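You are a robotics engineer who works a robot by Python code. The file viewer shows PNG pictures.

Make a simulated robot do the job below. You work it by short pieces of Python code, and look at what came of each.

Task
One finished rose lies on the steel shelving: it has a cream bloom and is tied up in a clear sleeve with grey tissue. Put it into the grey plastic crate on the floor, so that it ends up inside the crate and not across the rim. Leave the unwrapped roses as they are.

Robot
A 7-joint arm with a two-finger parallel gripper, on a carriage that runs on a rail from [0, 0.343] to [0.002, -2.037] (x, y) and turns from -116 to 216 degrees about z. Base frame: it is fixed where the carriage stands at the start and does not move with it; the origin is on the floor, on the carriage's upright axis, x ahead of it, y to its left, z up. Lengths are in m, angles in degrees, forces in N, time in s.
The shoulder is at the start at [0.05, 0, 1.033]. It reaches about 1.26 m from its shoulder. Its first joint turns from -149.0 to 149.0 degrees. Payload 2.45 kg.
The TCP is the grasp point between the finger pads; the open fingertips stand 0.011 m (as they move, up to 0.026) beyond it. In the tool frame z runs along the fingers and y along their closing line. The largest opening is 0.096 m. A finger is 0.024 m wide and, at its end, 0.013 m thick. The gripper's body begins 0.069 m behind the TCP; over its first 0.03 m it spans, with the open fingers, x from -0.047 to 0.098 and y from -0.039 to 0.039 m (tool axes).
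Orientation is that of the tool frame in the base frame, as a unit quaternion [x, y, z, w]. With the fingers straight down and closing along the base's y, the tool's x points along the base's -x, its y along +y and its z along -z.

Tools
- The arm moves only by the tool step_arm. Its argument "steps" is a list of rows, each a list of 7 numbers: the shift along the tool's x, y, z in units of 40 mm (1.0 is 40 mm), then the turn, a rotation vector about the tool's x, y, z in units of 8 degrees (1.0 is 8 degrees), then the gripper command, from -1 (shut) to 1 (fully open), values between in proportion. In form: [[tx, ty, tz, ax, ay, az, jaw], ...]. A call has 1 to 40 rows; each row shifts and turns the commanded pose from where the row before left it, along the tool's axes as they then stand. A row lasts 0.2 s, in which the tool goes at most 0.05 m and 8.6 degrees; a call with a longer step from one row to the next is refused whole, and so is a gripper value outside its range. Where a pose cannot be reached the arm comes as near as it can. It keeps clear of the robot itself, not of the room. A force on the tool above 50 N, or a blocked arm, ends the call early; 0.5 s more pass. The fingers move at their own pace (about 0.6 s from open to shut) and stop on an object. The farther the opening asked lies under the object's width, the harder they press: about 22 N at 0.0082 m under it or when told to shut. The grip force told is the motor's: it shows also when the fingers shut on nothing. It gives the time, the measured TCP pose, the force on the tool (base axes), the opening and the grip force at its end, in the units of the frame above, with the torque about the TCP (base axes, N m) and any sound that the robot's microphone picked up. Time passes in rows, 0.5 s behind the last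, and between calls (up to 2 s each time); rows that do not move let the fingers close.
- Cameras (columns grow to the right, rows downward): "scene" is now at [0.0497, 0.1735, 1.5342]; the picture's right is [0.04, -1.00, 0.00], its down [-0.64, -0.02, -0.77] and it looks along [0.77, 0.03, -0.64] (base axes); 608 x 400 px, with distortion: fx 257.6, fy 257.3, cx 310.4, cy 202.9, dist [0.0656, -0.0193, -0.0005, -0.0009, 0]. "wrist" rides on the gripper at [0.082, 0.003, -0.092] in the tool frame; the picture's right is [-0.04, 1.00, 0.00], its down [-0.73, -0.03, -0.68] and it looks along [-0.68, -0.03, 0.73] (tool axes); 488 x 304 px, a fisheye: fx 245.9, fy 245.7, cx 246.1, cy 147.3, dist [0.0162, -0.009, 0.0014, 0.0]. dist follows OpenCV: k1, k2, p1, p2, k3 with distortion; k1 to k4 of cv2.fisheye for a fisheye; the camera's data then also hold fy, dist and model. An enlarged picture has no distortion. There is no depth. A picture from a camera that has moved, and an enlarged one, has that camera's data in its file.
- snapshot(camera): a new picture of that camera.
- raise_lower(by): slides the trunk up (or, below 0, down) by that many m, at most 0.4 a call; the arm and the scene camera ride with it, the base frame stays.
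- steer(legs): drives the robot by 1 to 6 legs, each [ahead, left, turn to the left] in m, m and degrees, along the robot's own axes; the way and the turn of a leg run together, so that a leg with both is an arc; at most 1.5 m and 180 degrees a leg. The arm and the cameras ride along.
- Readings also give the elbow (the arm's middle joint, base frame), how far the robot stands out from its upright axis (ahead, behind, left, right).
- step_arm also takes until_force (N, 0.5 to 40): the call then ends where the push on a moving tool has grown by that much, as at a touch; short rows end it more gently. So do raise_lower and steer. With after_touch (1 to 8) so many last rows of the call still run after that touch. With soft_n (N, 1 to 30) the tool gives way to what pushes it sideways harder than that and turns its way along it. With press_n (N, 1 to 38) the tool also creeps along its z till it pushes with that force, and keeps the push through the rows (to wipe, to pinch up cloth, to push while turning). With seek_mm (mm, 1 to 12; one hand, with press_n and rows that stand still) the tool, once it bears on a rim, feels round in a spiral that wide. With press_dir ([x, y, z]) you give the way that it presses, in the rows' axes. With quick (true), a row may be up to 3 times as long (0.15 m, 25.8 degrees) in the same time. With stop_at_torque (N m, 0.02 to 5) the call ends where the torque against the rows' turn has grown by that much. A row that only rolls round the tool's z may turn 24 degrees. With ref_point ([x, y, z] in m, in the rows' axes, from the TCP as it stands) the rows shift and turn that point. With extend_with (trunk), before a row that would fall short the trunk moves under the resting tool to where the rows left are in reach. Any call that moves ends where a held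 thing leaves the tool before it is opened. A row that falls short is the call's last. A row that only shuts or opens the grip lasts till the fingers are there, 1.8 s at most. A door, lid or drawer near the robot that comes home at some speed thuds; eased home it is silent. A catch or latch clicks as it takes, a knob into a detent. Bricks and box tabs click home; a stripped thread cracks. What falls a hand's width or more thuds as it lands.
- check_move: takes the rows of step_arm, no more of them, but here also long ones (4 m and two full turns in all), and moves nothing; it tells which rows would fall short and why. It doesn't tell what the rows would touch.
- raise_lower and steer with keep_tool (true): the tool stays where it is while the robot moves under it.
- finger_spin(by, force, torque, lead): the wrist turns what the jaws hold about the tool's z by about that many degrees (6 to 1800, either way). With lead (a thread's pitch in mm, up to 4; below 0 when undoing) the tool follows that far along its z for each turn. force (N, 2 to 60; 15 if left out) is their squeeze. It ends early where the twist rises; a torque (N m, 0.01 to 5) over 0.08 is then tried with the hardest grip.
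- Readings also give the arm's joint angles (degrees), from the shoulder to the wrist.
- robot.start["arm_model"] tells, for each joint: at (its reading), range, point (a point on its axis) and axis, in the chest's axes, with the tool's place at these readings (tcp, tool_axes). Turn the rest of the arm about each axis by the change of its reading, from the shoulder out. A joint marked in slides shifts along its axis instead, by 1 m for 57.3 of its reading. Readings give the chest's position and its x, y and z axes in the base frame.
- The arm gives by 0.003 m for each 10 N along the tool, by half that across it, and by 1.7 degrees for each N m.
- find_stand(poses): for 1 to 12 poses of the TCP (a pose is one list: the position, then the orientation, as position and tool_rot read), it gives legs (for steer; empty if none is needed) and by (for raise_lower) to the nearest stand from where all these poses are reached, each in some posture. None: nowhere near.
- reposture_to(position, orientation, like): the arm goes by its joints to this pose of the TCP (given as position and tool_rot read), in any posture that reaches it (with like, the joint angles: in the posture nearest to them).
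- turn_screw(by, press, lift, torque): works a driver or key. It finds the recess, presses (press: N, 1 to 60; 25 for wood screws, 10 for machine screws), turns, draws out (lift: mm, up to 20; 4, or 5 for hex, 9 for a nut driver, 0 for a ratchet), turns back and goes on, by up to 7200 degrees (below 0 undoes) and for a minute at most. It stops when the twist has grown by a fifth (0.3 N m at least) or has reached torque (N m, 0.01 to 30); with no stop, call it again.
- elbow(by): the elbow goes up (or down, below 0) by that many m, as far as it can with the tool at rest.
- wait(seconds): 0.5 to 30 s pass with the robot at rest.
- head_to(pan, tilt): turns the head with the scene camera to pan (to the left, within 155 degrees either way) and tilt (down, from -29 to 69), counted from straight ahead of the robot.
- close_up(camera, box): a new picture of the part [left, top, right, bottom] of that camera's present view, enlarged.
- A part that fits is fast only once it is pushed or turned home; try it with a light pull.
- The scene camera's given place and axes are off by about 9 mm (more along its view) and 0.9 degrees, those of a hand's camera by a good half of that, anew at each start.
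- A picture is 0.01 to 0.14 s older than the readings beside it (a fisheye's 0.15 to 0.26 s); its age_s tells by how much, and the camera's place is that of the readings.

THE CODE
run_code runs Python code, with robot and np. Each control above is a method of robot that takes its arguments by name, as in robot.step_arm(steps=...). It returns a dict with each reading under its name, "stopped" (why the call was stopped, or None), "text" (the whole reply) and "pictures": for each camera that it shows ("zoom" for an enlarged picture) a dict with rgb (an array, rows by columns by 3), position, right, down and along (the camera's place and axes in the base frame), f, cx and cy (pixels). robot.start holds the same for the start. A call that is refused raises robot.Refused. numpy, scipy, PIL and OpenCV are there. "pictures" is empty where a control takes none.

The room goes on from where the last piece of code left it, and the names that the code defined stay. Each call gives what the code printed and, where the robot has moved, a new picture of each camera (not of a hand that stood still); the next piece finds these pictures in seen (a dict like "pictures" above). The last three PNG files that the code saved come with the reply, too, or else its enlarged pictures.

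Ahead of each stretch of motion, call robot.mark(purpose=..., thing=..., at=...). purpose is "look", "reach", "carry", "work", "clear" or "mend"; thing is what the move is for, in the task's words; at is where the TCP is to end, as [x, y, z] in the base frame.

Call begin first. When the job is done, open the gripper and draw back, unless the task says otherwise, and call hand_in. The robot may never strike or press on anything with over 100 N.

Request:
begin()

```text
The code runs in /workdir/runs/start0.
time_s: 0.0
position: [0.9096, -0.0912, 1.2313]
tool_rot: [0.0, 1.0, -0.001, 0.004]
ft_force: [-0.4, 0.3, -1.1]
wrist_torque: [0.02, -0.01, 0.01]
finger_gap: 0.0961
finger_force: 0.1
joint angles: [6.0, 115.7, 14.1, 14.3, 0.0, -115.2, -6.1]
elbow: [0.8173, -0.0818, 1.4077]
trunk travel left (down, up): [-0.538, 0.172]
robot x, y, heading: [-0.0036, -0.0034, 0.0]
stands out: [0.955, 0.267, 0.553, 2.247]
chest position: [0.0008, -0.0006, 1.0329]
chest axes: [[1.0, 0.0, 0.0], [0.0, 1.0, 0.0], [0.0, 0.0, 1.0]]
head pan, tilt: [2.2, 40.0]
at 0 s; pictures: scene, wrist
```

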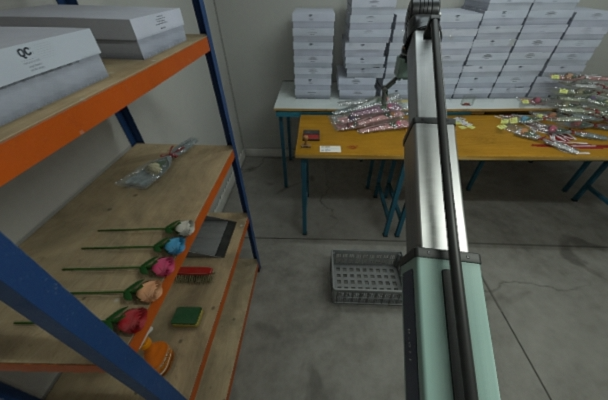

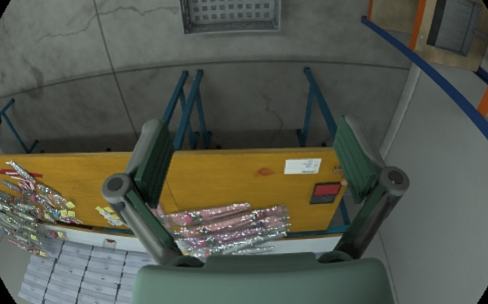

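```python
import json
print(robot.start.keys())
for k,v in robot.start.items():
    if k!='pictures': print(k, v)
for k,v in robot.start['pictures'].items():
    print(k,{a:b for a,b in v.items() if a!='rgb'})
z1=robot.close_up(camera='scene',box=[100,120,220,200])
print(z1['text'])
z2=robot.close_up(camera='scene',box=[310,230,430,320])
print([m for m in dir(robot) if not m.startswith('_')])
```

```text
dict_keys(['stopped', 'text', 'time_s', 'position', 'tool_rot', 'ft_force', 'wrist_torque', 'finger_gap', 'finger_force', 'joint angles', 'elbow', 'trunk travel left (down, up)', 'robot x, y, heading', 'stands out', 'chest position', 'chest axes', 'head pan, tilt', 'pictures', 'arm_model'])
stopped None
text time_s: 0.0
position: [0.9096, -0.0912, 1.2313]
tool_rot: [0.0, 1.0, -0.001, 0.004]
ft_force: [-0.4, 0.3, -1.1]
wrist_torque: [0.02, -0.01, 0.01]
finger_gap: 0.0961
finger_force: 0.1
joint angles: [6.0, 115.7, 14.1, 14.3, 0.0, -115.2, -6.1]
elbow: [0.8173, -0.0818, 1.4077]
trunk travel left (down, up): [-0.538, 0.172]
robot x, y, heading: [-0.0036, -0.0034, 0.0]
stands out: [0.955, 0.267, 0.553, 2.247]
chest position: [0.0008, -0.0006, 1.0329]
chest axes: [[1.0, 0.0, 0.0], [0.0, 1.0, 0.0], [0.0, 0.0, 1.0]]
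head pan, tilt: [2.2, 40.0]
time_s 0.0
position [0.9096, -0.0912, 1.2313]
tool_rot [0.0, 1.0, -0.001, 0.004]
ft_force [-0.4, 0.3, -1.1]
wrist_torque [0.02, -0.01, 0.01]
finger_gap 0.0961
finger_force 0.1
joint angles [6.0, 115.7, 14.1, 14.3, 0.0, -115.2, -6.1]
elbow [0.8173, -0.0818, 1.4077]
trunk travel left (down, up) [-0.538, 0.172]
robot x, y, heading [-0.0036, -0.0034, 0.0]
stands out [0.955, 0.267, 0.553, 2.247]
chest position [0.0008, -0.0006, 1.0329]
chest axes [[1.0, 0.0, 0.0], [0.0, 1.0, 0.0], [0.0, 0.0, 1.0]]
head pan, tilt [2.2, 40.0]
arm_model {'at': [6.05, 115.68, 14.15, 14.3, 0.0, -115.16, -6.05], 'range': [[-147.0, 147.0], [38.0, 138.0], [0.0, 17.0], [0.0, 17.0], [-164.0, 164.0], [-115.0, 115.0], [-172.0, 172.0]], 'point': [[0.05, 0.0, -0.13], [0.05, 0.0, 0.0], [0.576, -0.0557, 0.2543], [0.8176, -0.0813, 0.3712], [0.8176, -0.0813, 0.3712], [0.9073, -0.0908, 0.4145], [0.9078, -0.0909, 0.3495]], 'axis': [[0.0, 0.0, -1.0], [-0.1054, -0.9944, 0.0], [0.8962, -0.095, 0.4333], [0.8962, -0.095, 0.4333], [0.8962, -0.095, 0.4333], [-0.1054, -0.9944, 0.0], [0.0089, -0.001, -1.0]], 'slides': [False, False, True, True, False, False, False], 'tcp': [0.9092, -0.0911, 0.1979], 'tool_axes': [[-1.0, 0.0, -0.0089], [0.0, 1.0, -0.001], [0.0089, -0.001, -1.0]]}
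scene {'position': array([0.0497, 0.1735, 1.5342]), 'right': array([ 0.0378, -0.9993,  0.    ]), 'down': array([-0.6425, -0.0243, -0.7659]), 'along': array([ 0.7653,  0.0289, -0.643 ]), 'f': 257.6, 'cx': 310.4, 'cy': 202.9, 'fy': 257.3, 'dist': array([ 0.0656, -0.0193, -0.0005, -0.0009,  0.    ]), 'model': 'radial', 'age_s': 0.024}
wrist {'position': array([ 0.8283, -0.0874,  1.3223]), 'right': array([4.130e-02, 9.991e-01, 8.000e-04]), 'down': array([ 0.7279, -0.0307,  0.685 ]), 'along': array([ 0.6845, -0.0278, -0.7285]), 'f': 245.9, 'cx': 246.1, 'cy': 147.3, 'fy': 245.7, 'dist': array([ 0.0162, -0.009 ,  0.0014,  0.    ]), 'model': 'fisheye', 'age_s': 0.189}
5.02 times; it has an f, cx and cy of its own
['Refused', 'start']
at 0 s; pictures: 002_zoom.png, 003_zoom.png
```

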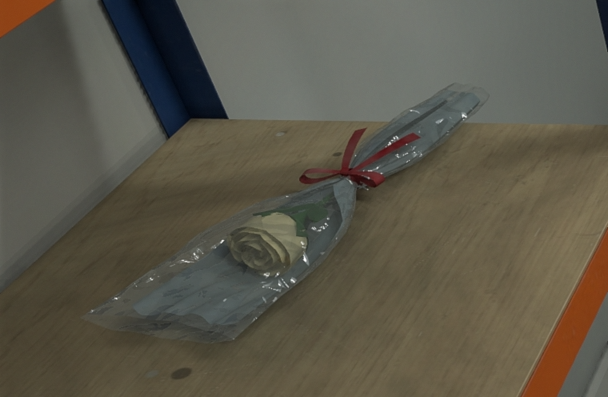

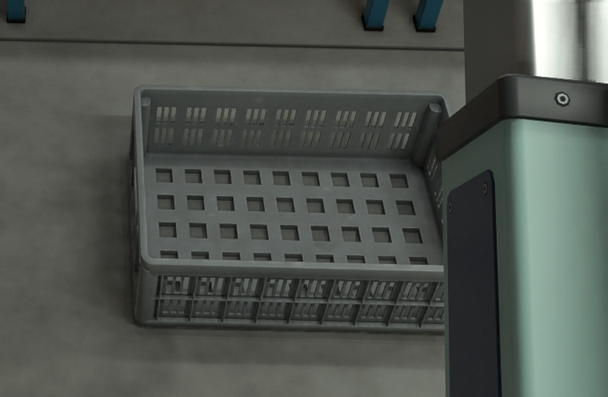

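```python
import cv2
from PIL import Image
from scipy.spatial.transform import Rotation as R
np.set_printoptions(precision=4,suppress=True)
def ray(p,u,v):
    f=p['f']; fy=p.get('fy',f)
    K=np.array([[f,0,p['cx']],[0,fy,p['cy']],[0,0,1.]])
    m=p.get('model',None); d=p.get('dist',None)
    pt=np.array([[[u,v]]],float)
    if d is None or m is None: x,y=(u-p['cx'])/f,(v-p['cy'])/fy
    elif m=='fisheye': x,y=cv2.fisheye.undistortPoints(pt,K,np.array(d,float))[0,0]
    else: x,y=cv2.undistortPoints(pt,K,np.array(d,float))[0,0]
    r=x*np.array(p['right'])+y*np.array(p['down'])+np.array(p['along'])
    return np.array(p['position']), r/np.linalg.norm(r)
def hit(p,u,v,val,ax=2):
    o,r=ray(p,u,v); return o+r*(val-o[ax])/r[ax]
def proj(p,X):
    X=np.atleast_2d(np.array(X,float))-p['position']
    c=np.stack([X@p['right'],X@p['down'],X@p['along']],1)
    f=p['f']; fy=p.get('fy',f)
    K=np.array([[f,0,p['cx']],[0,fy,p['cy']],[0,0,1.]])
    m=p.get('model',None); d=p.get('dist',None)
    if d is None or m is None: return np.stack([f*c[:,0]/c[:,2]+p['cx'],fy*c[:,1]/c[:,2]+p['cy']],1)
    if m=='fisheye': return cv2.fisheye.projectPoints(c[None],np.zeros(3),np.zeros(3),K,np.array(d,float))[0][0]
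    return cv2.projectPoints(c,np.zeros(3),np.zeros(3),K,np.array(d,float))[0][:,0]
def tri(obs):
    A=np.zeros((3,3));b=np.zeros(3)
    rs=[ray(*o) for o in obs]
    for o,r in rs:
        M=np.eye(3)-np.outer(r,r);A+=M;b+=M@o
    X=np.linalg.solve(A,b)
    return X,[float(np.linalg.norm(np.cross(X-o,r))) for o,r in rs]
def save(p,name,s=2,gain=1.0):
    a=p['rgb'] if isinstance(p,dict) else p
    a=np.clip(a.astype(float)*gain,0,255).astype(np.uint8)
    Image.fromarray(a).resize((int(a.shape[1]*s),int(a.shape[0]*s)),Image.LANCZOS).save(name)
S0=robot.start['pictures']['scene'];W0=robot.start['pictures']['wrist']
Zrose0=z1['pictures']['zoom'];Zcr0=z2['pictures']['zoom']
print({a:b for a,b in Zrose0.items() if a!='rgb'})
save(S0,'s0.png',2.5,1.3)
Zp=robot.close_up(camera='scene',box=[170,130,300,290])['pictures']['zoom']
save(Zp,'zp.png',2,1.5)
save(W0,'w0.png',3,1.3)
```

```text
{'position': array([0.0497, 0.1735, 1.5342]), 'right': array([ 0.0378, -0.9993,  0.    ]), 'down': array([-0.6425, -0.0243, -0.7659]), 'along': array([ 0.7653,  0.0289, -0.643 ]), 'f': 1292.2, 'cx': 1037.0, 'cy': 410.2, 'age_s': 0.024}
at 0 s; pictures: s0.png, zp.png, w0.png
```

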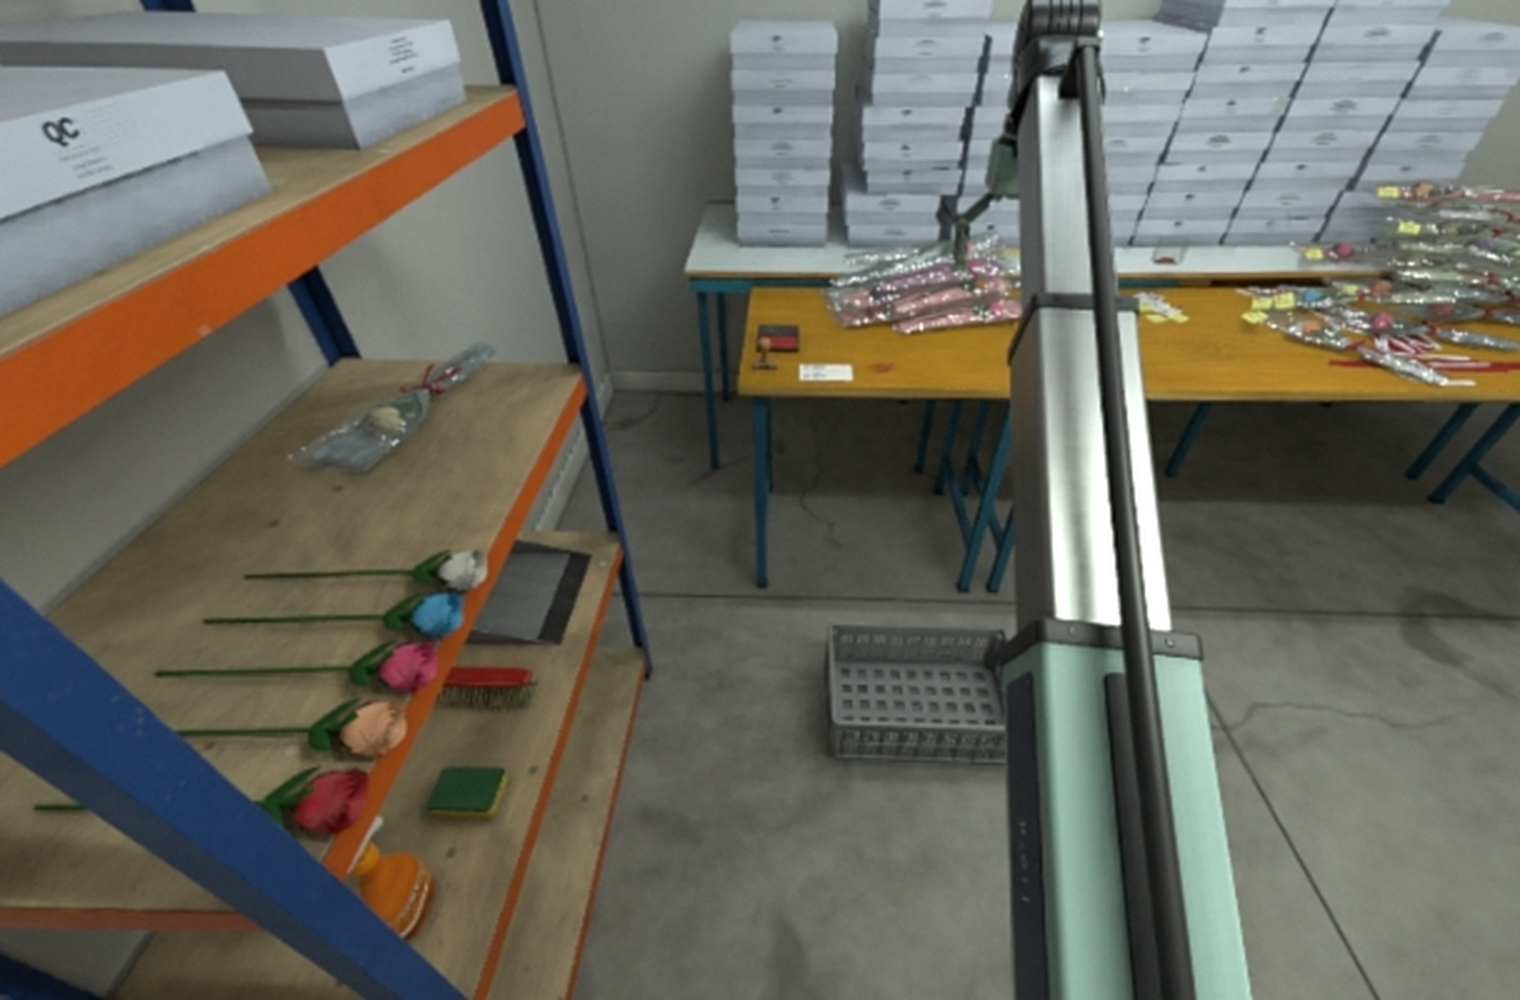

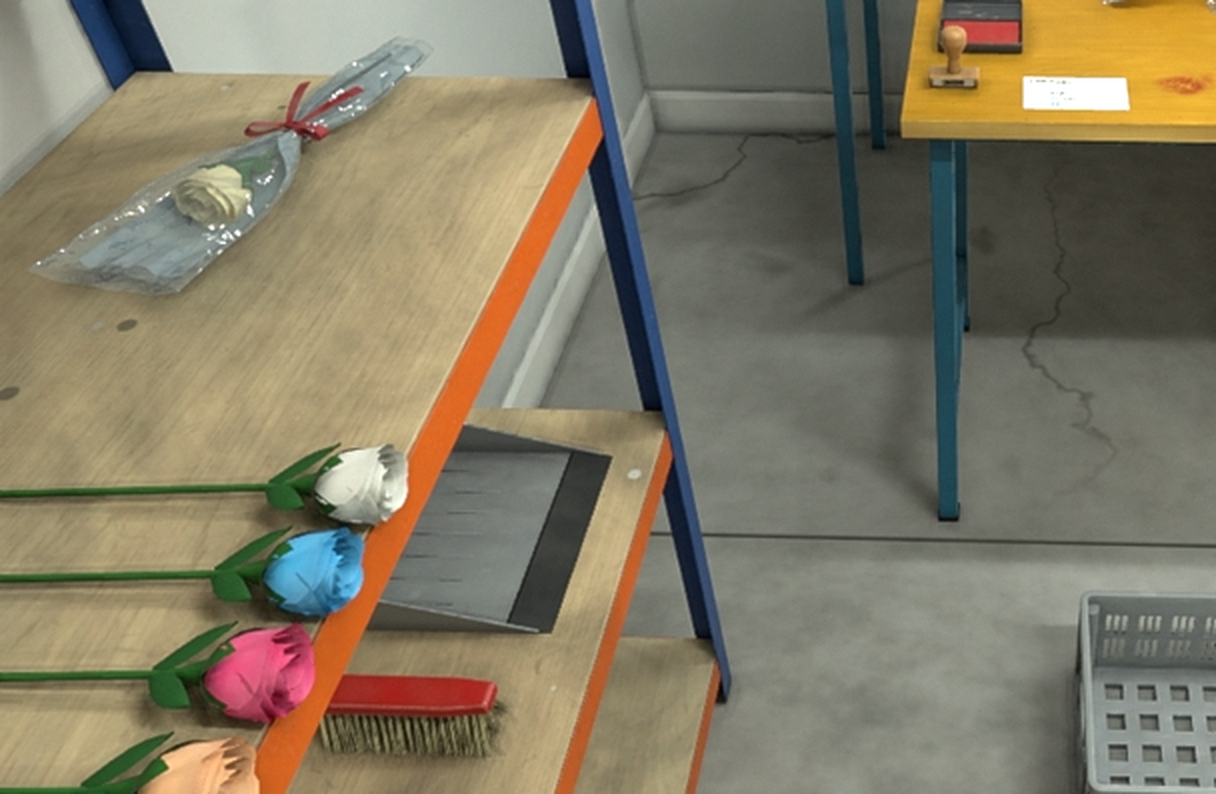

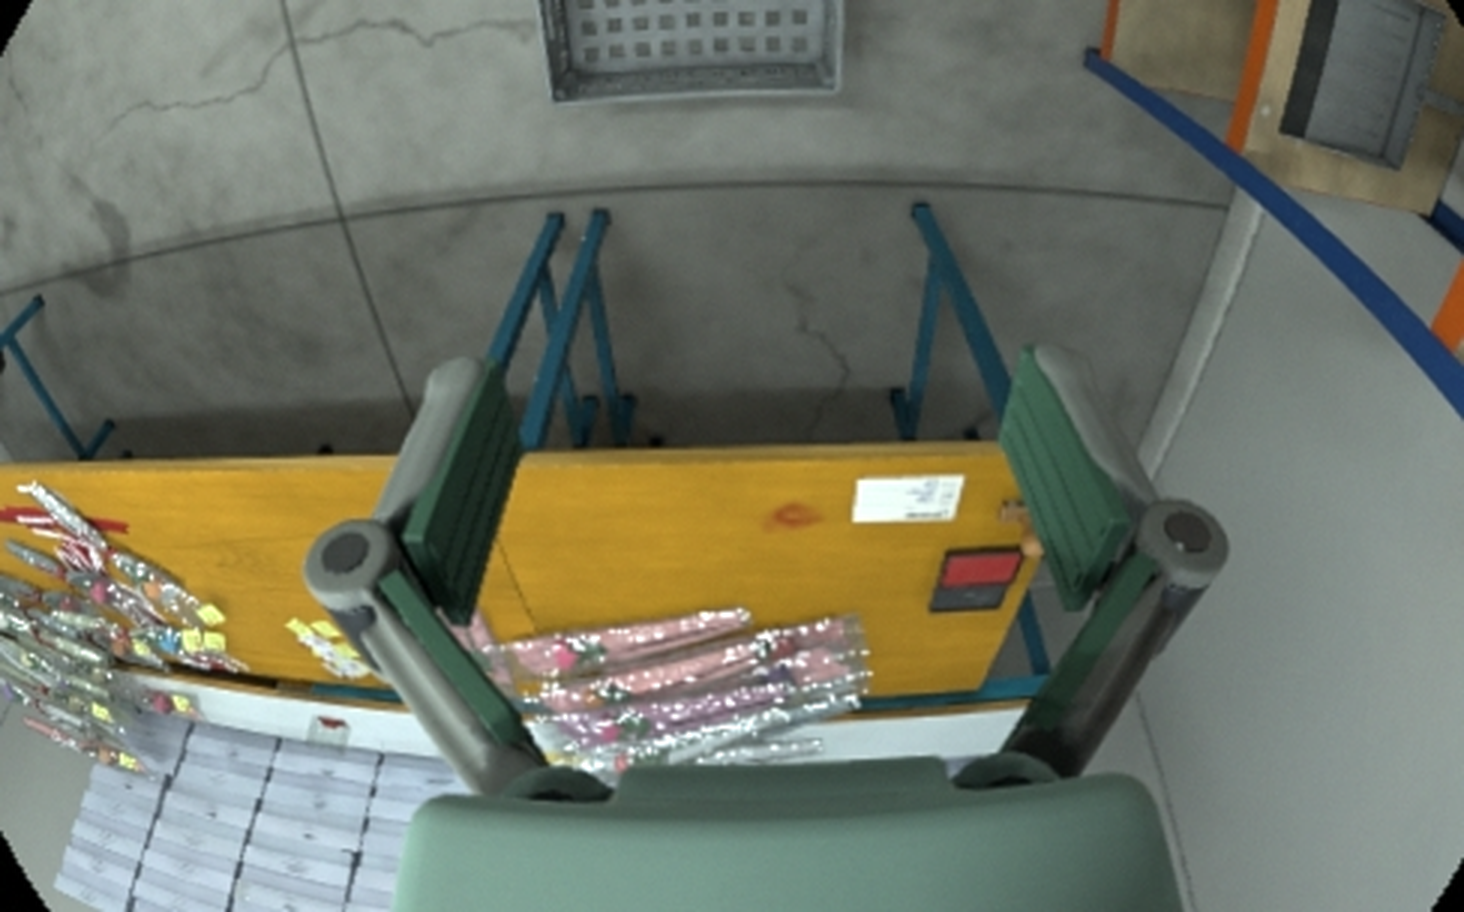

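```python
s=2.5
def sp(u,v): return ((u+.5)/s-.5,(v+.5)/s-.5)
def wp(u,v): return ((u+.5)/3-.5,(v+.5)/3-.5)
def zp(u,v): return ((u+.5)/2-.5,(v+.5)/2-.5)
print('post foot scene',hit(Zp,*zp(726,700),0),'wrist',hit(W0,*wp(1088,62),0))
print('tri',tri([(Zp,*zp(726,700)),(W0,*wp(1088,62))]))
print('table leg',hit(Zp,*zp(948,520),0),hit(W0,*wp(921,206),0))
foot=hit(Zp,*zp(726,700),0)
for name,uv in [('shelf0',(714,660)),('shelf1',(666,432)),('shelf2',(594,97))]:
    print(name,hit(Zp,*zp(*uv),foot[0]-0.04,0),hit(Zp,*zp(*uv),foot[1],1))
for name,uv in [('top shelf top',(517,92)),('top beam bottom',(523,127)),('s2',(582,376))]:
    print(name,hit(S0,*sp(*uv),foot[0]-0.04,0),hit(S0,*sp(*uv),foot[1],1))
print('crate far-left rim',tri([(Zcr0,137,88),(W0,*wp(841,92))]))
print('crate far-right rim',tri([(Zcr0,446,96),(W0,*wp(552,102))]))
print('knot on shelf1',tri([(Zp,*zp(633,474)),(W0,*wp(1266,111))]))
print('crate bottom near-left',hit(Zcr0,135,325,0))
```

```text
post foot scene [1.1192 0.57   0.    ] wrist [1.1258 0.5502 0.    ]
tri (array([ 1.1359,  0.5718, -0.0307]), [0.006644717875660423, 0.0066447178756603425])
table leg [1.4761 0.2752 0.    ] [1.4453 0.2462 0.    ]
shelf0 [1.0792 0.5599 0.1455] [1.1061 0.57   0.1093]
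shelf1 [1.0792 0.559  0.5567] [1.1085 0.57   0.5289]
shelf2 [1.0792 0.5595 0.9712] [1.1072 0.57   0.9559]
top shelf top [1.0792 0.5613 1.3887] [1.1022 0.57   1.3855]
top beam bottom [1.0792 0.5643 1.3487] [1.0943 0.57   1.346 ]
s2 [1.0792 0.5613 0.9671] [1.1023 0.57   0.9544]
crate far-left rim (array([1.1579, 0.0646, 0.2004]), [0.009854115117114495, 0.009854115117114468])
crate far-right rim (array([ 1.1354, -0.3745,  0.2352]), [0.006733639581569424, 0.006733639581569453])
knot on shelf1 (array([1.0418, 0.5865, 0.516 ]), [0.01085130419253093, 0.010851304192531035])
crate bottom near-left [0.8981 0.0725 0.    ]
at 0 s; pictures: none, as the robot has not moved
```

```python
for zz in (0.96,):
    for name,uv,h in [('sleeve mouth L',(82,317),0.01),('mouth R',(234,341),0.01),('bloom',(265,243),0.035),('tie',(352,175),0.02),('tail L',(455,83),0.02),('tail R',(489,94),0.02),('shelf back corner',(190,119),0),('shelf far edge',(600,126),0),('front edge',(520,395),0),('front edge2',(607,229),0)]:
        print(name,hit(Zrose0,*uv,zz+h))
    for name,uv in [('white bloom',(463,570)),('white stem end',(246,577)),('red bloom',(330,800)),('near edge',(100,905)),('near edge2',(240,912)),('front edge',(325,860))]:
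        print(name,hit(S0,*sp(*uv),zz+0.01))
for h in (0.15,0.17,0.2):
    print(h,[hit(Zcr0,*uv,h) for uv in [(135,88),(446,96),(141,266),(443,270)]])
    print('  wrist',[hit(W0,*wp(*uv),h) for uv in [(841,92),(552,102)]])
print(hit(Zcr0,135,325,0),hit(Zcr0,443,332,0))
Za=robot.close_up(camera='scene',box=[130,130,205,180])['pictures']['zoom']
save(Za,'za.png',2,1.7)
Zb=robot.close_up(camera='wrist',box=[160,0,300,50])['pictures']['zoom']
save(Zb,'zb.png',2,1.3)
```

```text
sleeve mouth L [0.802  0.9119 0.97  ]
mouth R [0.7772 0.7838 0.97  ]
bloom [0.8684 0.7971 0.995 ]
tie [0.9985 0.7931 0.98  ]
tail L [1.1739 0.7722 0.98  ]
tail R [1.1524 0.7314 0.98  ]
shelf back corner [1.1304 1.015  0.96  ]
shelf far edge [1.1312 0.6238 0.96  ]
front edge [0.736 0.562 0.96 ]
front edge2 [0.9533 0.5646 0.96  ]
white bloom [0.5905 0.5722 0.97  ]
white stem end [0.5717 0.8146 0.97  ]
red bloom [0.3136 0.5696 0.97  ]
near edge [0.2312 0.6952 0.97  ]
near edge2 [0.2285 0.5874 0.97  ]
front edge [0.2658 0.5456 0.97  ]
0.15 [array([1.2049, 0.0728, 0.15  ]), array([ 1.2072, -0.403 ,  0.15  ]), array([0.8997, 0.0722, 0.15  ]), array([ 0.909 , -0.3305,  0.15  ])]
  wrist [array([1.1686, 0.0617, 0.15  ]), array([ 1.158 , -0.4042,  0.15  ])]
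0.17 [array([1.1882, 0.0742, 0.17  ]), array([ 1.1905, -0.3947,  0.17  ]), array([0.8874, 0.0737, 0.17  ]), array([ 0.8966, -0.3233,  0.17  ])]
  wrist [array([1.1627, 0.0592, 0.17  ]), array([ 1.1524, -0.3988,  0.17  ])]
0.2 [array([1.1632, 0.0764, 0.2   ]), array([ 1.1654, -0.3822,  0.2   ]), array([0.869 , 0.0759, 0.2   ]), array([ 0.878 , -0.3123,  0.2   ])]
  wrist [array([1.154 , 0.0554, 0.2   ]), array([ 1.1439, -0.3907,  0.2   ])]
[0.8981 0.0725 0.    ] [ 0.904  -0.3628  0.    ]
at 0 s; pictures: za.png, zb.png
```

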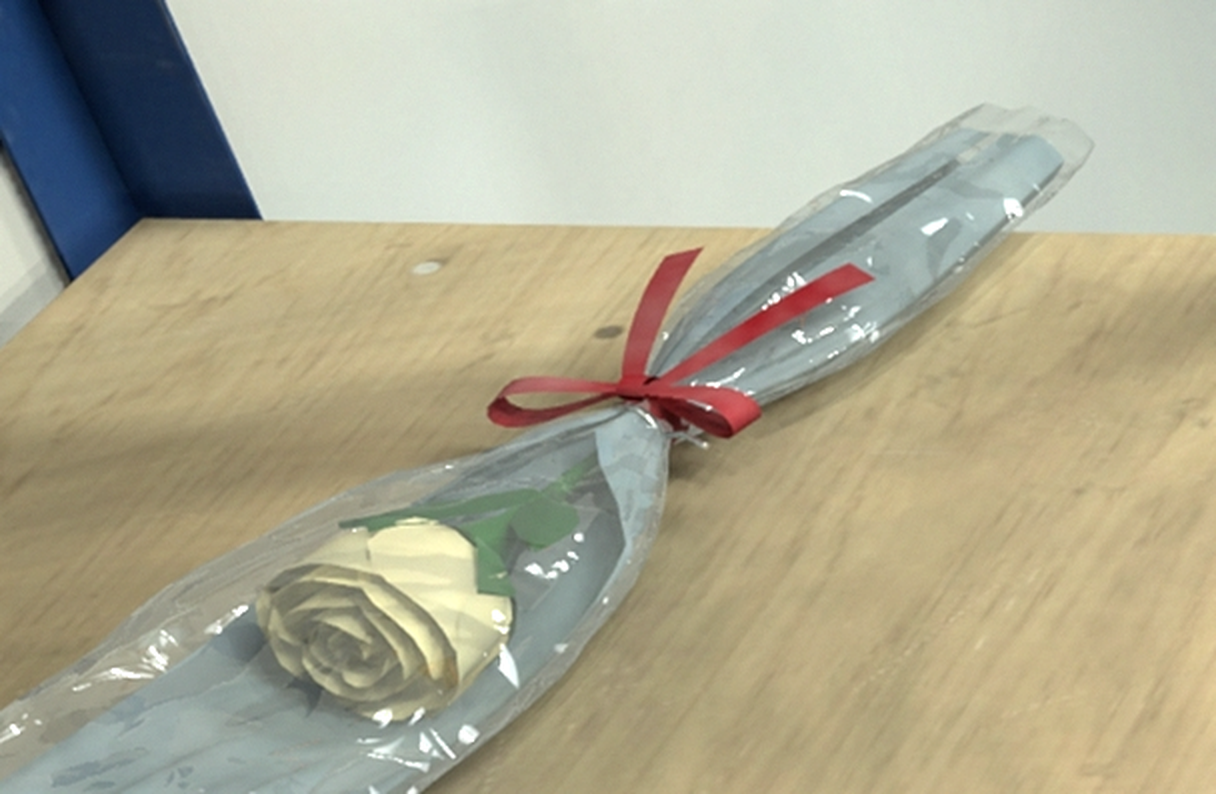

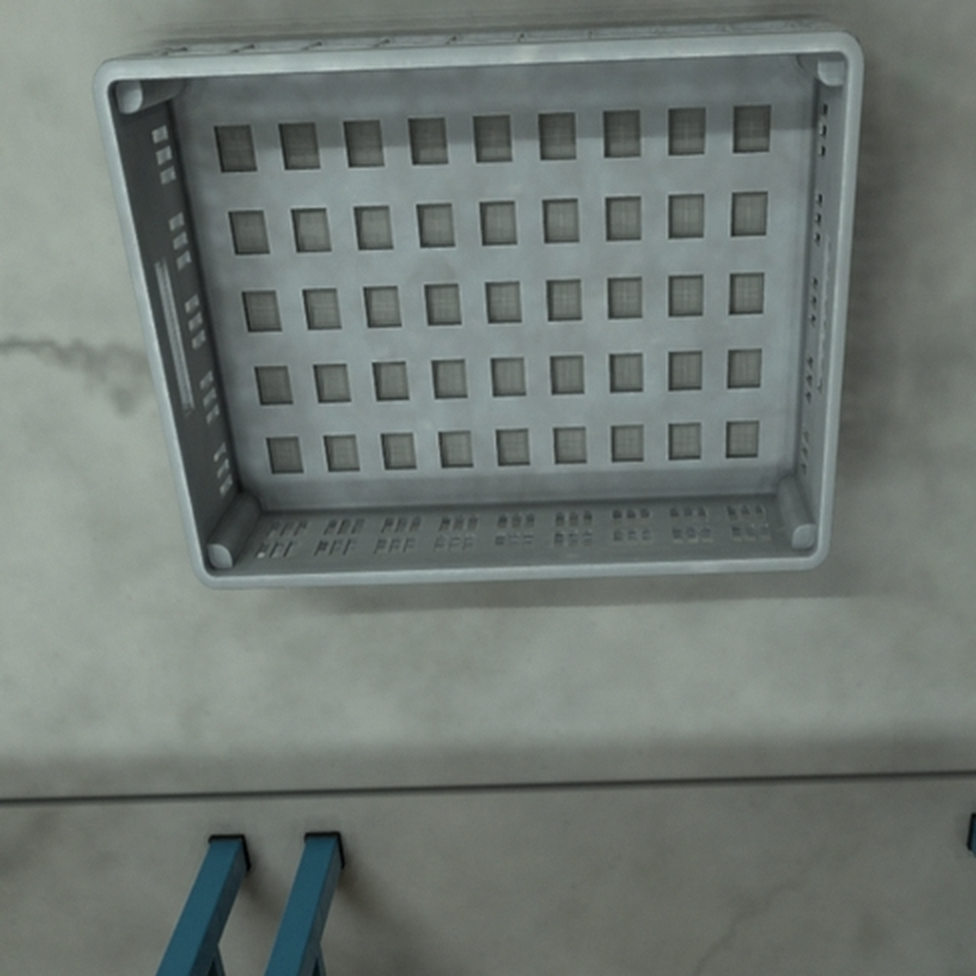

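```python
print({a:b for a,b in Zb.items() if a!='rgb'},Zb['rgb'].shape)
for h in (0.12,0.14,0.16,0.18):
    print(h,'outer',[hit(Zb,*zp(*uv),h)[:2] for uv in [(92,62),(864,28),(828,570),(200,590)]])
    print(h,'inner',[hit(Zb,*zp(*uv),h)[:2] for uv in [(108,80),(848,53),(815,553),(209,574)]])
print('floor',[hit(Zb,*zp(*uv),0.008)[:2] for uv in [(170,95),(815,65),(795,490),(243,507)]])
print('holes wrist',[hit(Zb,*zp(*uv),0.008)[:2] for uv in [(742,438),(285,454),(745,369),(746,293),(748,213),(751,129),(236,148)]])
print('holes scene',[hit(Zcr0,*uv,0.008)[:2] for uv in [(163.5,175.5),(399,181),(165.5,202),(167.5,230)]])
print('rim scene',[hit(Zcr0,*uv,0.14)[:2] for uv in [(133,86),(449,94),(139,269)]])
```

```text
{'position': array([ 0.8283, -0.0874,  1.3223]), 'right': array([0.0413, 0.9991, 0.0008]), 'down': array([ 0.7279, -0.0307,  0.685 ]), 'along': array([ 0.6845, -0.0278, -0.7285]), 'f': 728.2, 'cx': 303.3, 'cy': 655.6, 'age_s': 0.189} (488, 488, 3)
0.12 outer [array([ 0.8697, -0.4114]), array([0.8736, 0.071 ]), array([1.1855, 0.0682]), array([ 1.1798, -0.4159])]
0.12 inner [array([ 0.8786, -0.4038]), array([0.885 , 0.0619]), array([1.1731, 0.0575]), array([ 1.1687, -0.4063])]
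0.14 outer [array([ 0.869, -0.406]), array([0.8729, 0.0684]), array([1.1796, 0.0656]), array([ 1.1739, -0.4104])]
0.14 inner [array([ 0.8778, -0.3985]), array([0.884 , 0.0594]), array([1.1673, 0.0551]), array([ 1.163, -0.401])]
0.16 outer [array([ 0.8683, -0.4006]), array([0.8721, 0.0657]), array([1.1736, 0.063 ]), array([ 1.1681, -0.405 ])]
0.16 inner [array([ 0.8769, -0.3933]), array([0.8831, 0.057 ]), array([1.1616, 0.0527]), array([ 1.1573, -0.3957])]
0.18 outer [array([ 0.8676, -0.3953]), array([0.8713, 0.0631]), array([1.1677, 0.0604]), array([ 1.1622, -0.3995])]
0.18 inner [array([ 0.8761, -0.388 ]), array([0.8821, 0.0545]), array([1.1559, 0.0503]), array([ 1.1517, -0.3904])]
floor [array([ 0.893 , -0.3925]), array([0.8956, 0.0537]), array([1.1574, 0.0522]), array([ 1.1512, -0.3968])]
holes wrist [array([1.1186, 0.0085]), array([ 1.1147, -0.3552]), array([1.072 , 0.0098]), array([1.0234, 0.0094]), array([0.9754, 0.0097]), array([0.928 , 0.0107]), array([ 0.9234, -0.353 ])]
holes scene [array([1.1477, 0.0217]), array([ 1.1513, -0.3487]), array([1.0987, 0.0207]), array([1.0492, 0.0199])]
rim scene [array([1.2172, 0.0751]), array([ 1.2197, -0.4127]), array([0.9013, 0.0743])]
at 0 s; pictures: none, as the robot has not moved
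```

```python
for uv in [(0,578),(240,790),(470,1000),(0,745),(200,870),(330,1000)]:
    print(uv,hit(S0,*sp(*uv),0.56,1))
Zw=robot.close_up(camera='scene',box=[370,0,470,110])['pictures']['zoom']
print(proj(Zw,[[0.9081,-0.0914,1.4474],[0.9096,-0.0912,1.2313]]))
save(Zw,'zw.png',2,1.4)
Zn=robot.close_up(camera='scene',box=[0,200,200,400])['pictures']['zoom']
save(Zn,'zn.png',2,1.5)
def Rdown(yaw,tilt=0):
    # fingers down, closing along base y turned by yaw; tilt>0 leans the fingers toward the tool's -x
    return R.from_euler('z',yaw,degrees=True)*R.from_quat([0,1,0,0])*R.from_euler('y',-tilt,degrees=True)
for t in (0,8):
    q=Rdown(-14.4,t); print(q.as_matrix()[:,2])
    print(robot.find_stand(poses=[[0.99,0.795,0.975,*q.as_quat()]])['text'])
print(robot.find_stand(poses=[[1.02,-0.18,0.03,*Rdown(-90).as_quat()]])['text'])
```

```text
(0, 578) [0.2666 0.56   1.2951]
(240, 790) [0.2693 0.56   1.0777]
(470, 1000) [0.2761 0.56   0.5385]
(0, 745) [0.2154 0.56   1.2309]
(200, 870) [0.2221 0.56   1.0651]
(330, 1000) [0.2049 0.56   0.8431]
[[311.0388  80.5293]
 [243.4015 377.223 ]]
[ 0.  0. -1.]
legs: None
by: None
[ 0.1348 -0.0346 -0.9903]
legs: None
by: None
legs: None
by: None
at 0 s; pictures: scene, wrist, zw.png, zn.png
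```

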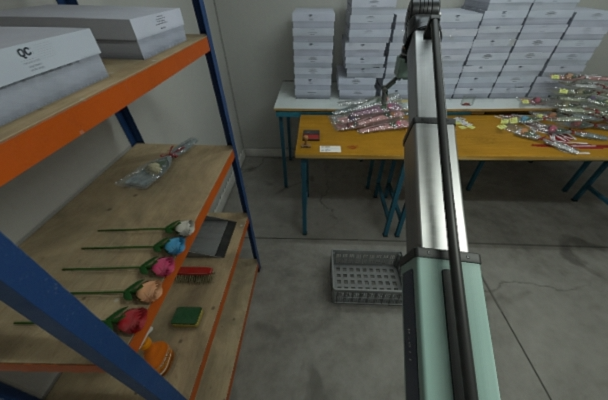

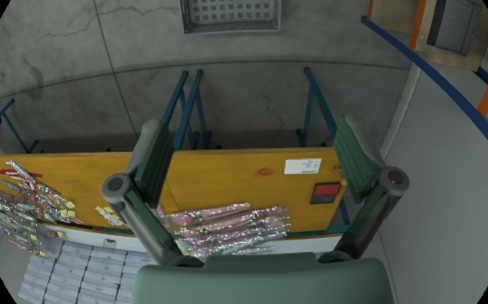

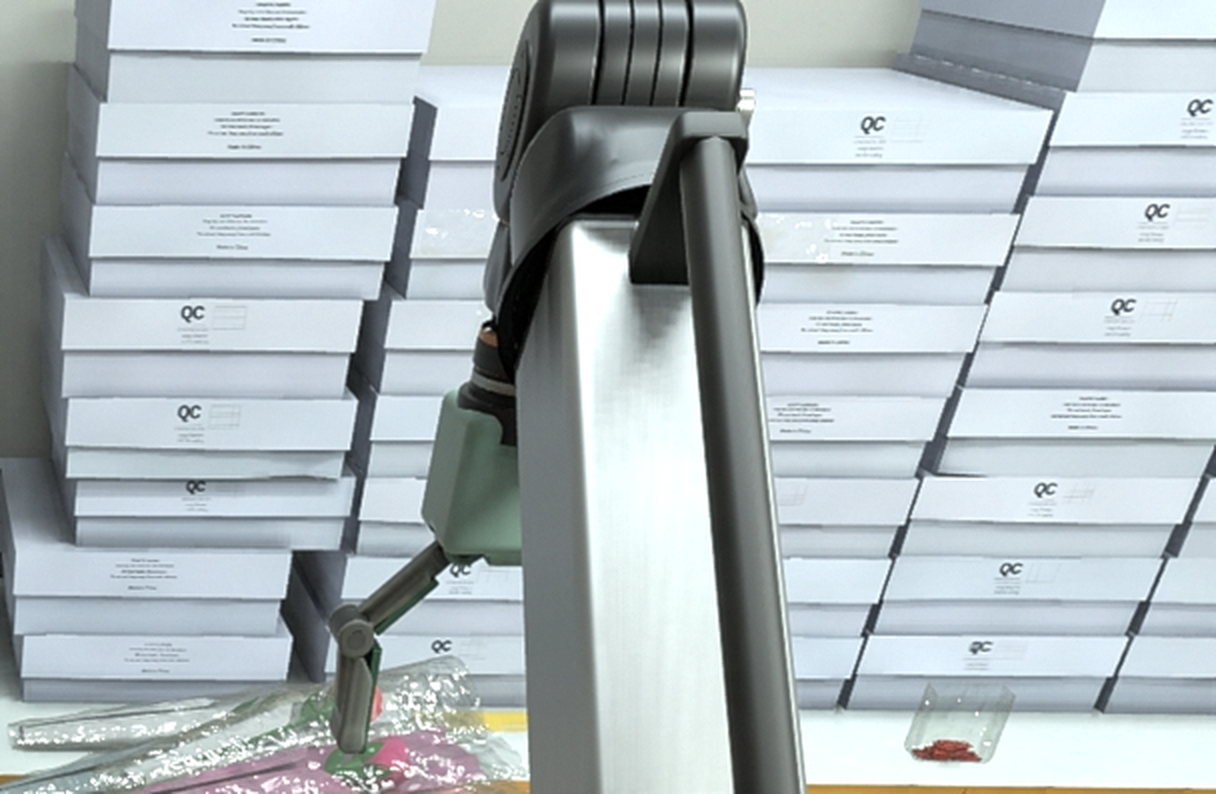

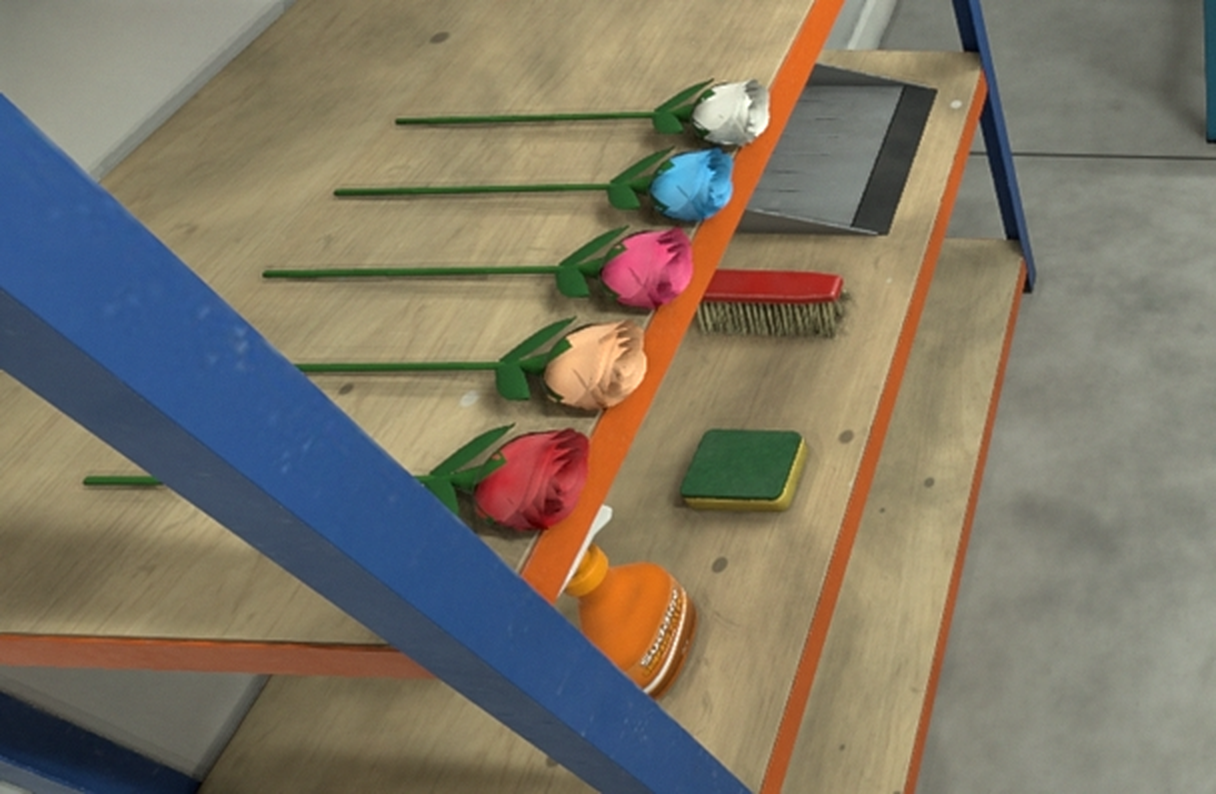

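```python
def rows_to(p0,q0,p1,q1,n=1,jaw=1):
    from scipy.spatial.transform import Slerp
    p0=np.array(p0,float);p1=np.array(p1,float)
    sl=Slerp([0,1],R.concatenate([q0,q1]))
    rows=[];pp=p0;qq=q0
    for i in range(1,n+1):
        p=p0+(p1-p0)*i/n;q=sl(i/n)
        rows.append([*(qq.inv().apply(p-pp)/0.04),*((qq.inv()*q).as_rotvec(degrees=True)/8),jaw])
        pp,qq=p,q
    return [[float(x) for x in r] for r in rows]
P0=np.array(robot.start['position']);Q0=R.from_quat(robot.start['tool_rot'])
for x in (1.0,1.04,1.07,1.09,1.11):
    print(x,robot.check_move(steps=rows_to(P0,Q0,[x,0,0.816],Rdown(0)))['text'])
for t in (0,10,20,30,45):
    print(t,robot.find_stand(poses=[[0.99,0.795,0.975,*Rdown(-14.4,t).as_quat()]])['text'].replace('\n',' '))
for x in (0.9,0.95,1.0):
    print(x,robot.find_stand(poses=[[x,-0.18,0.03,*Rdown(-90).as_quat()]])['text'].replace('\n',' '))
```

```text
1.0 every row is in reach
1.04 every row is in reach
1.07 every row is in reach
1.09 every row is in reach
1.11 would fall short: row 1 (row 1: joint 3, 4 at its end (1 is at the shoulder); short by 0.012 m and 0.0 degrees; no clear posture reaches the last pose from here; it does with the tool turned by [0.0, -30.0, 0.0] degrees about the base axes; with extend_with the robot looks for a place from which the rows are in reach)
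0 legs: None by: None
10 legs: None by: None
20 legs: [[-0.0004, 0.3404, 0.0], [0.0, 0.0, 15.0]] by: 0.1
30 legs: [[-0.0004, 0.3404, 0.0]] by: 0.0
45 legs: [[-0.0004, 0.3404, 0.0]] by: 0.0
0.9 legs: [] by: -0.5
0.95 legs: [] by: -0.5
1.0 legs: None by: None
at 0 s; pictures: scene, wrist
```

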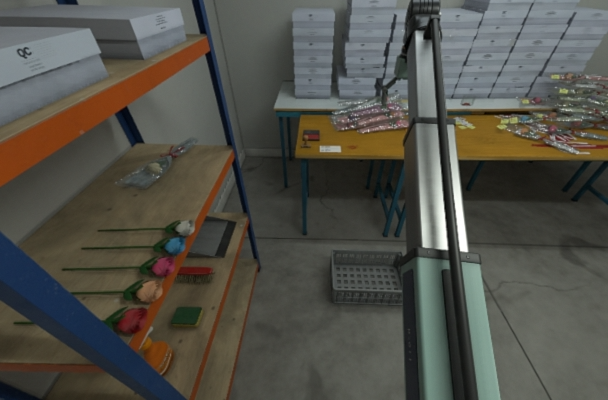

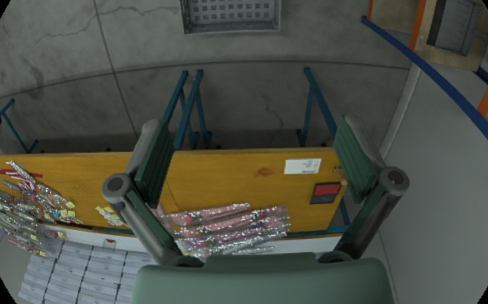

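```python
robot.mark(purpose='look',thing='steel shelving and the wrapped rose',at=[0.91,-0.091,1.231])
r=robot.head_to(pan=55,tilt=45)
print(r['text'])
S1=robot.snapshot(camera='scene')['pictures']['scene']
print({a:b for a,b in S1.items() if a!='rgb'})
save(S1,'s1.png',2.5,1.2)
c=proj(S1,[[0.98,0.8,0.98]])[0];print(c)
Zrose1=robot.close_up(camera='scene',box=[int(c[0]-65),int(c[1]-43),int(c[0]+65),int(c[1]+43)])['pictures']['zoom']
save(Zrose1,'zr1.png',2,1.5)
```

```text
time_s: 1.6
position: [0.9096, -0.0913, 1.2313]
tool_rot: [0.0, 1.0, -0.001, 0.004]
ft_force: [-0.1, -1.0, 0.4]
wrist_torque: [0.02, 0.0, 0.0]
finger_gap: 0.0961
finger_force: 0.2
joint angles: [6.0, 115.7, 14.1, 14.3, 0.0, -115.2, -6.1]
elbow: [0.8173, -0.0818, 1.4077]
trunk travel left (down, up): [-0.538, 0.172]
robot x, y, heading: [-0.0036, -0.0034, 0.0]
stands out: [0.955, 0.267, 0.553, 2.247]
chest position: [0.0008, -0.0006, 1.0329]
chest axes: [[1.0, 0.0, 0.0], [0.0, 1.0, 0.0], [0.0, 0.0, 1.0]]
head pan, tilt: [54.9, 45.0]
{'position': array([0.0069, 0.2439, 1.5261]), 'right': array([ 0.8185, -0.5746,  0.    ]), 'down': array([-0.4066, -0.5792, -0.7065]), 'along': array([ 0.4059,  0.5783, -0.7077]), 'f': 257.6, 'cx': 310.4, 'cy': 202.9, 'fy': 257.3, 'dist': array([ 0.0656, -0.0193, -0.0005, -0.0009,  0.    ]), 'model': 'radial', 'age_s': 0.029}
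[423.5283 124.1785]
at 2 s; pictures: scene, wrist, s1.png, zr1.png
```

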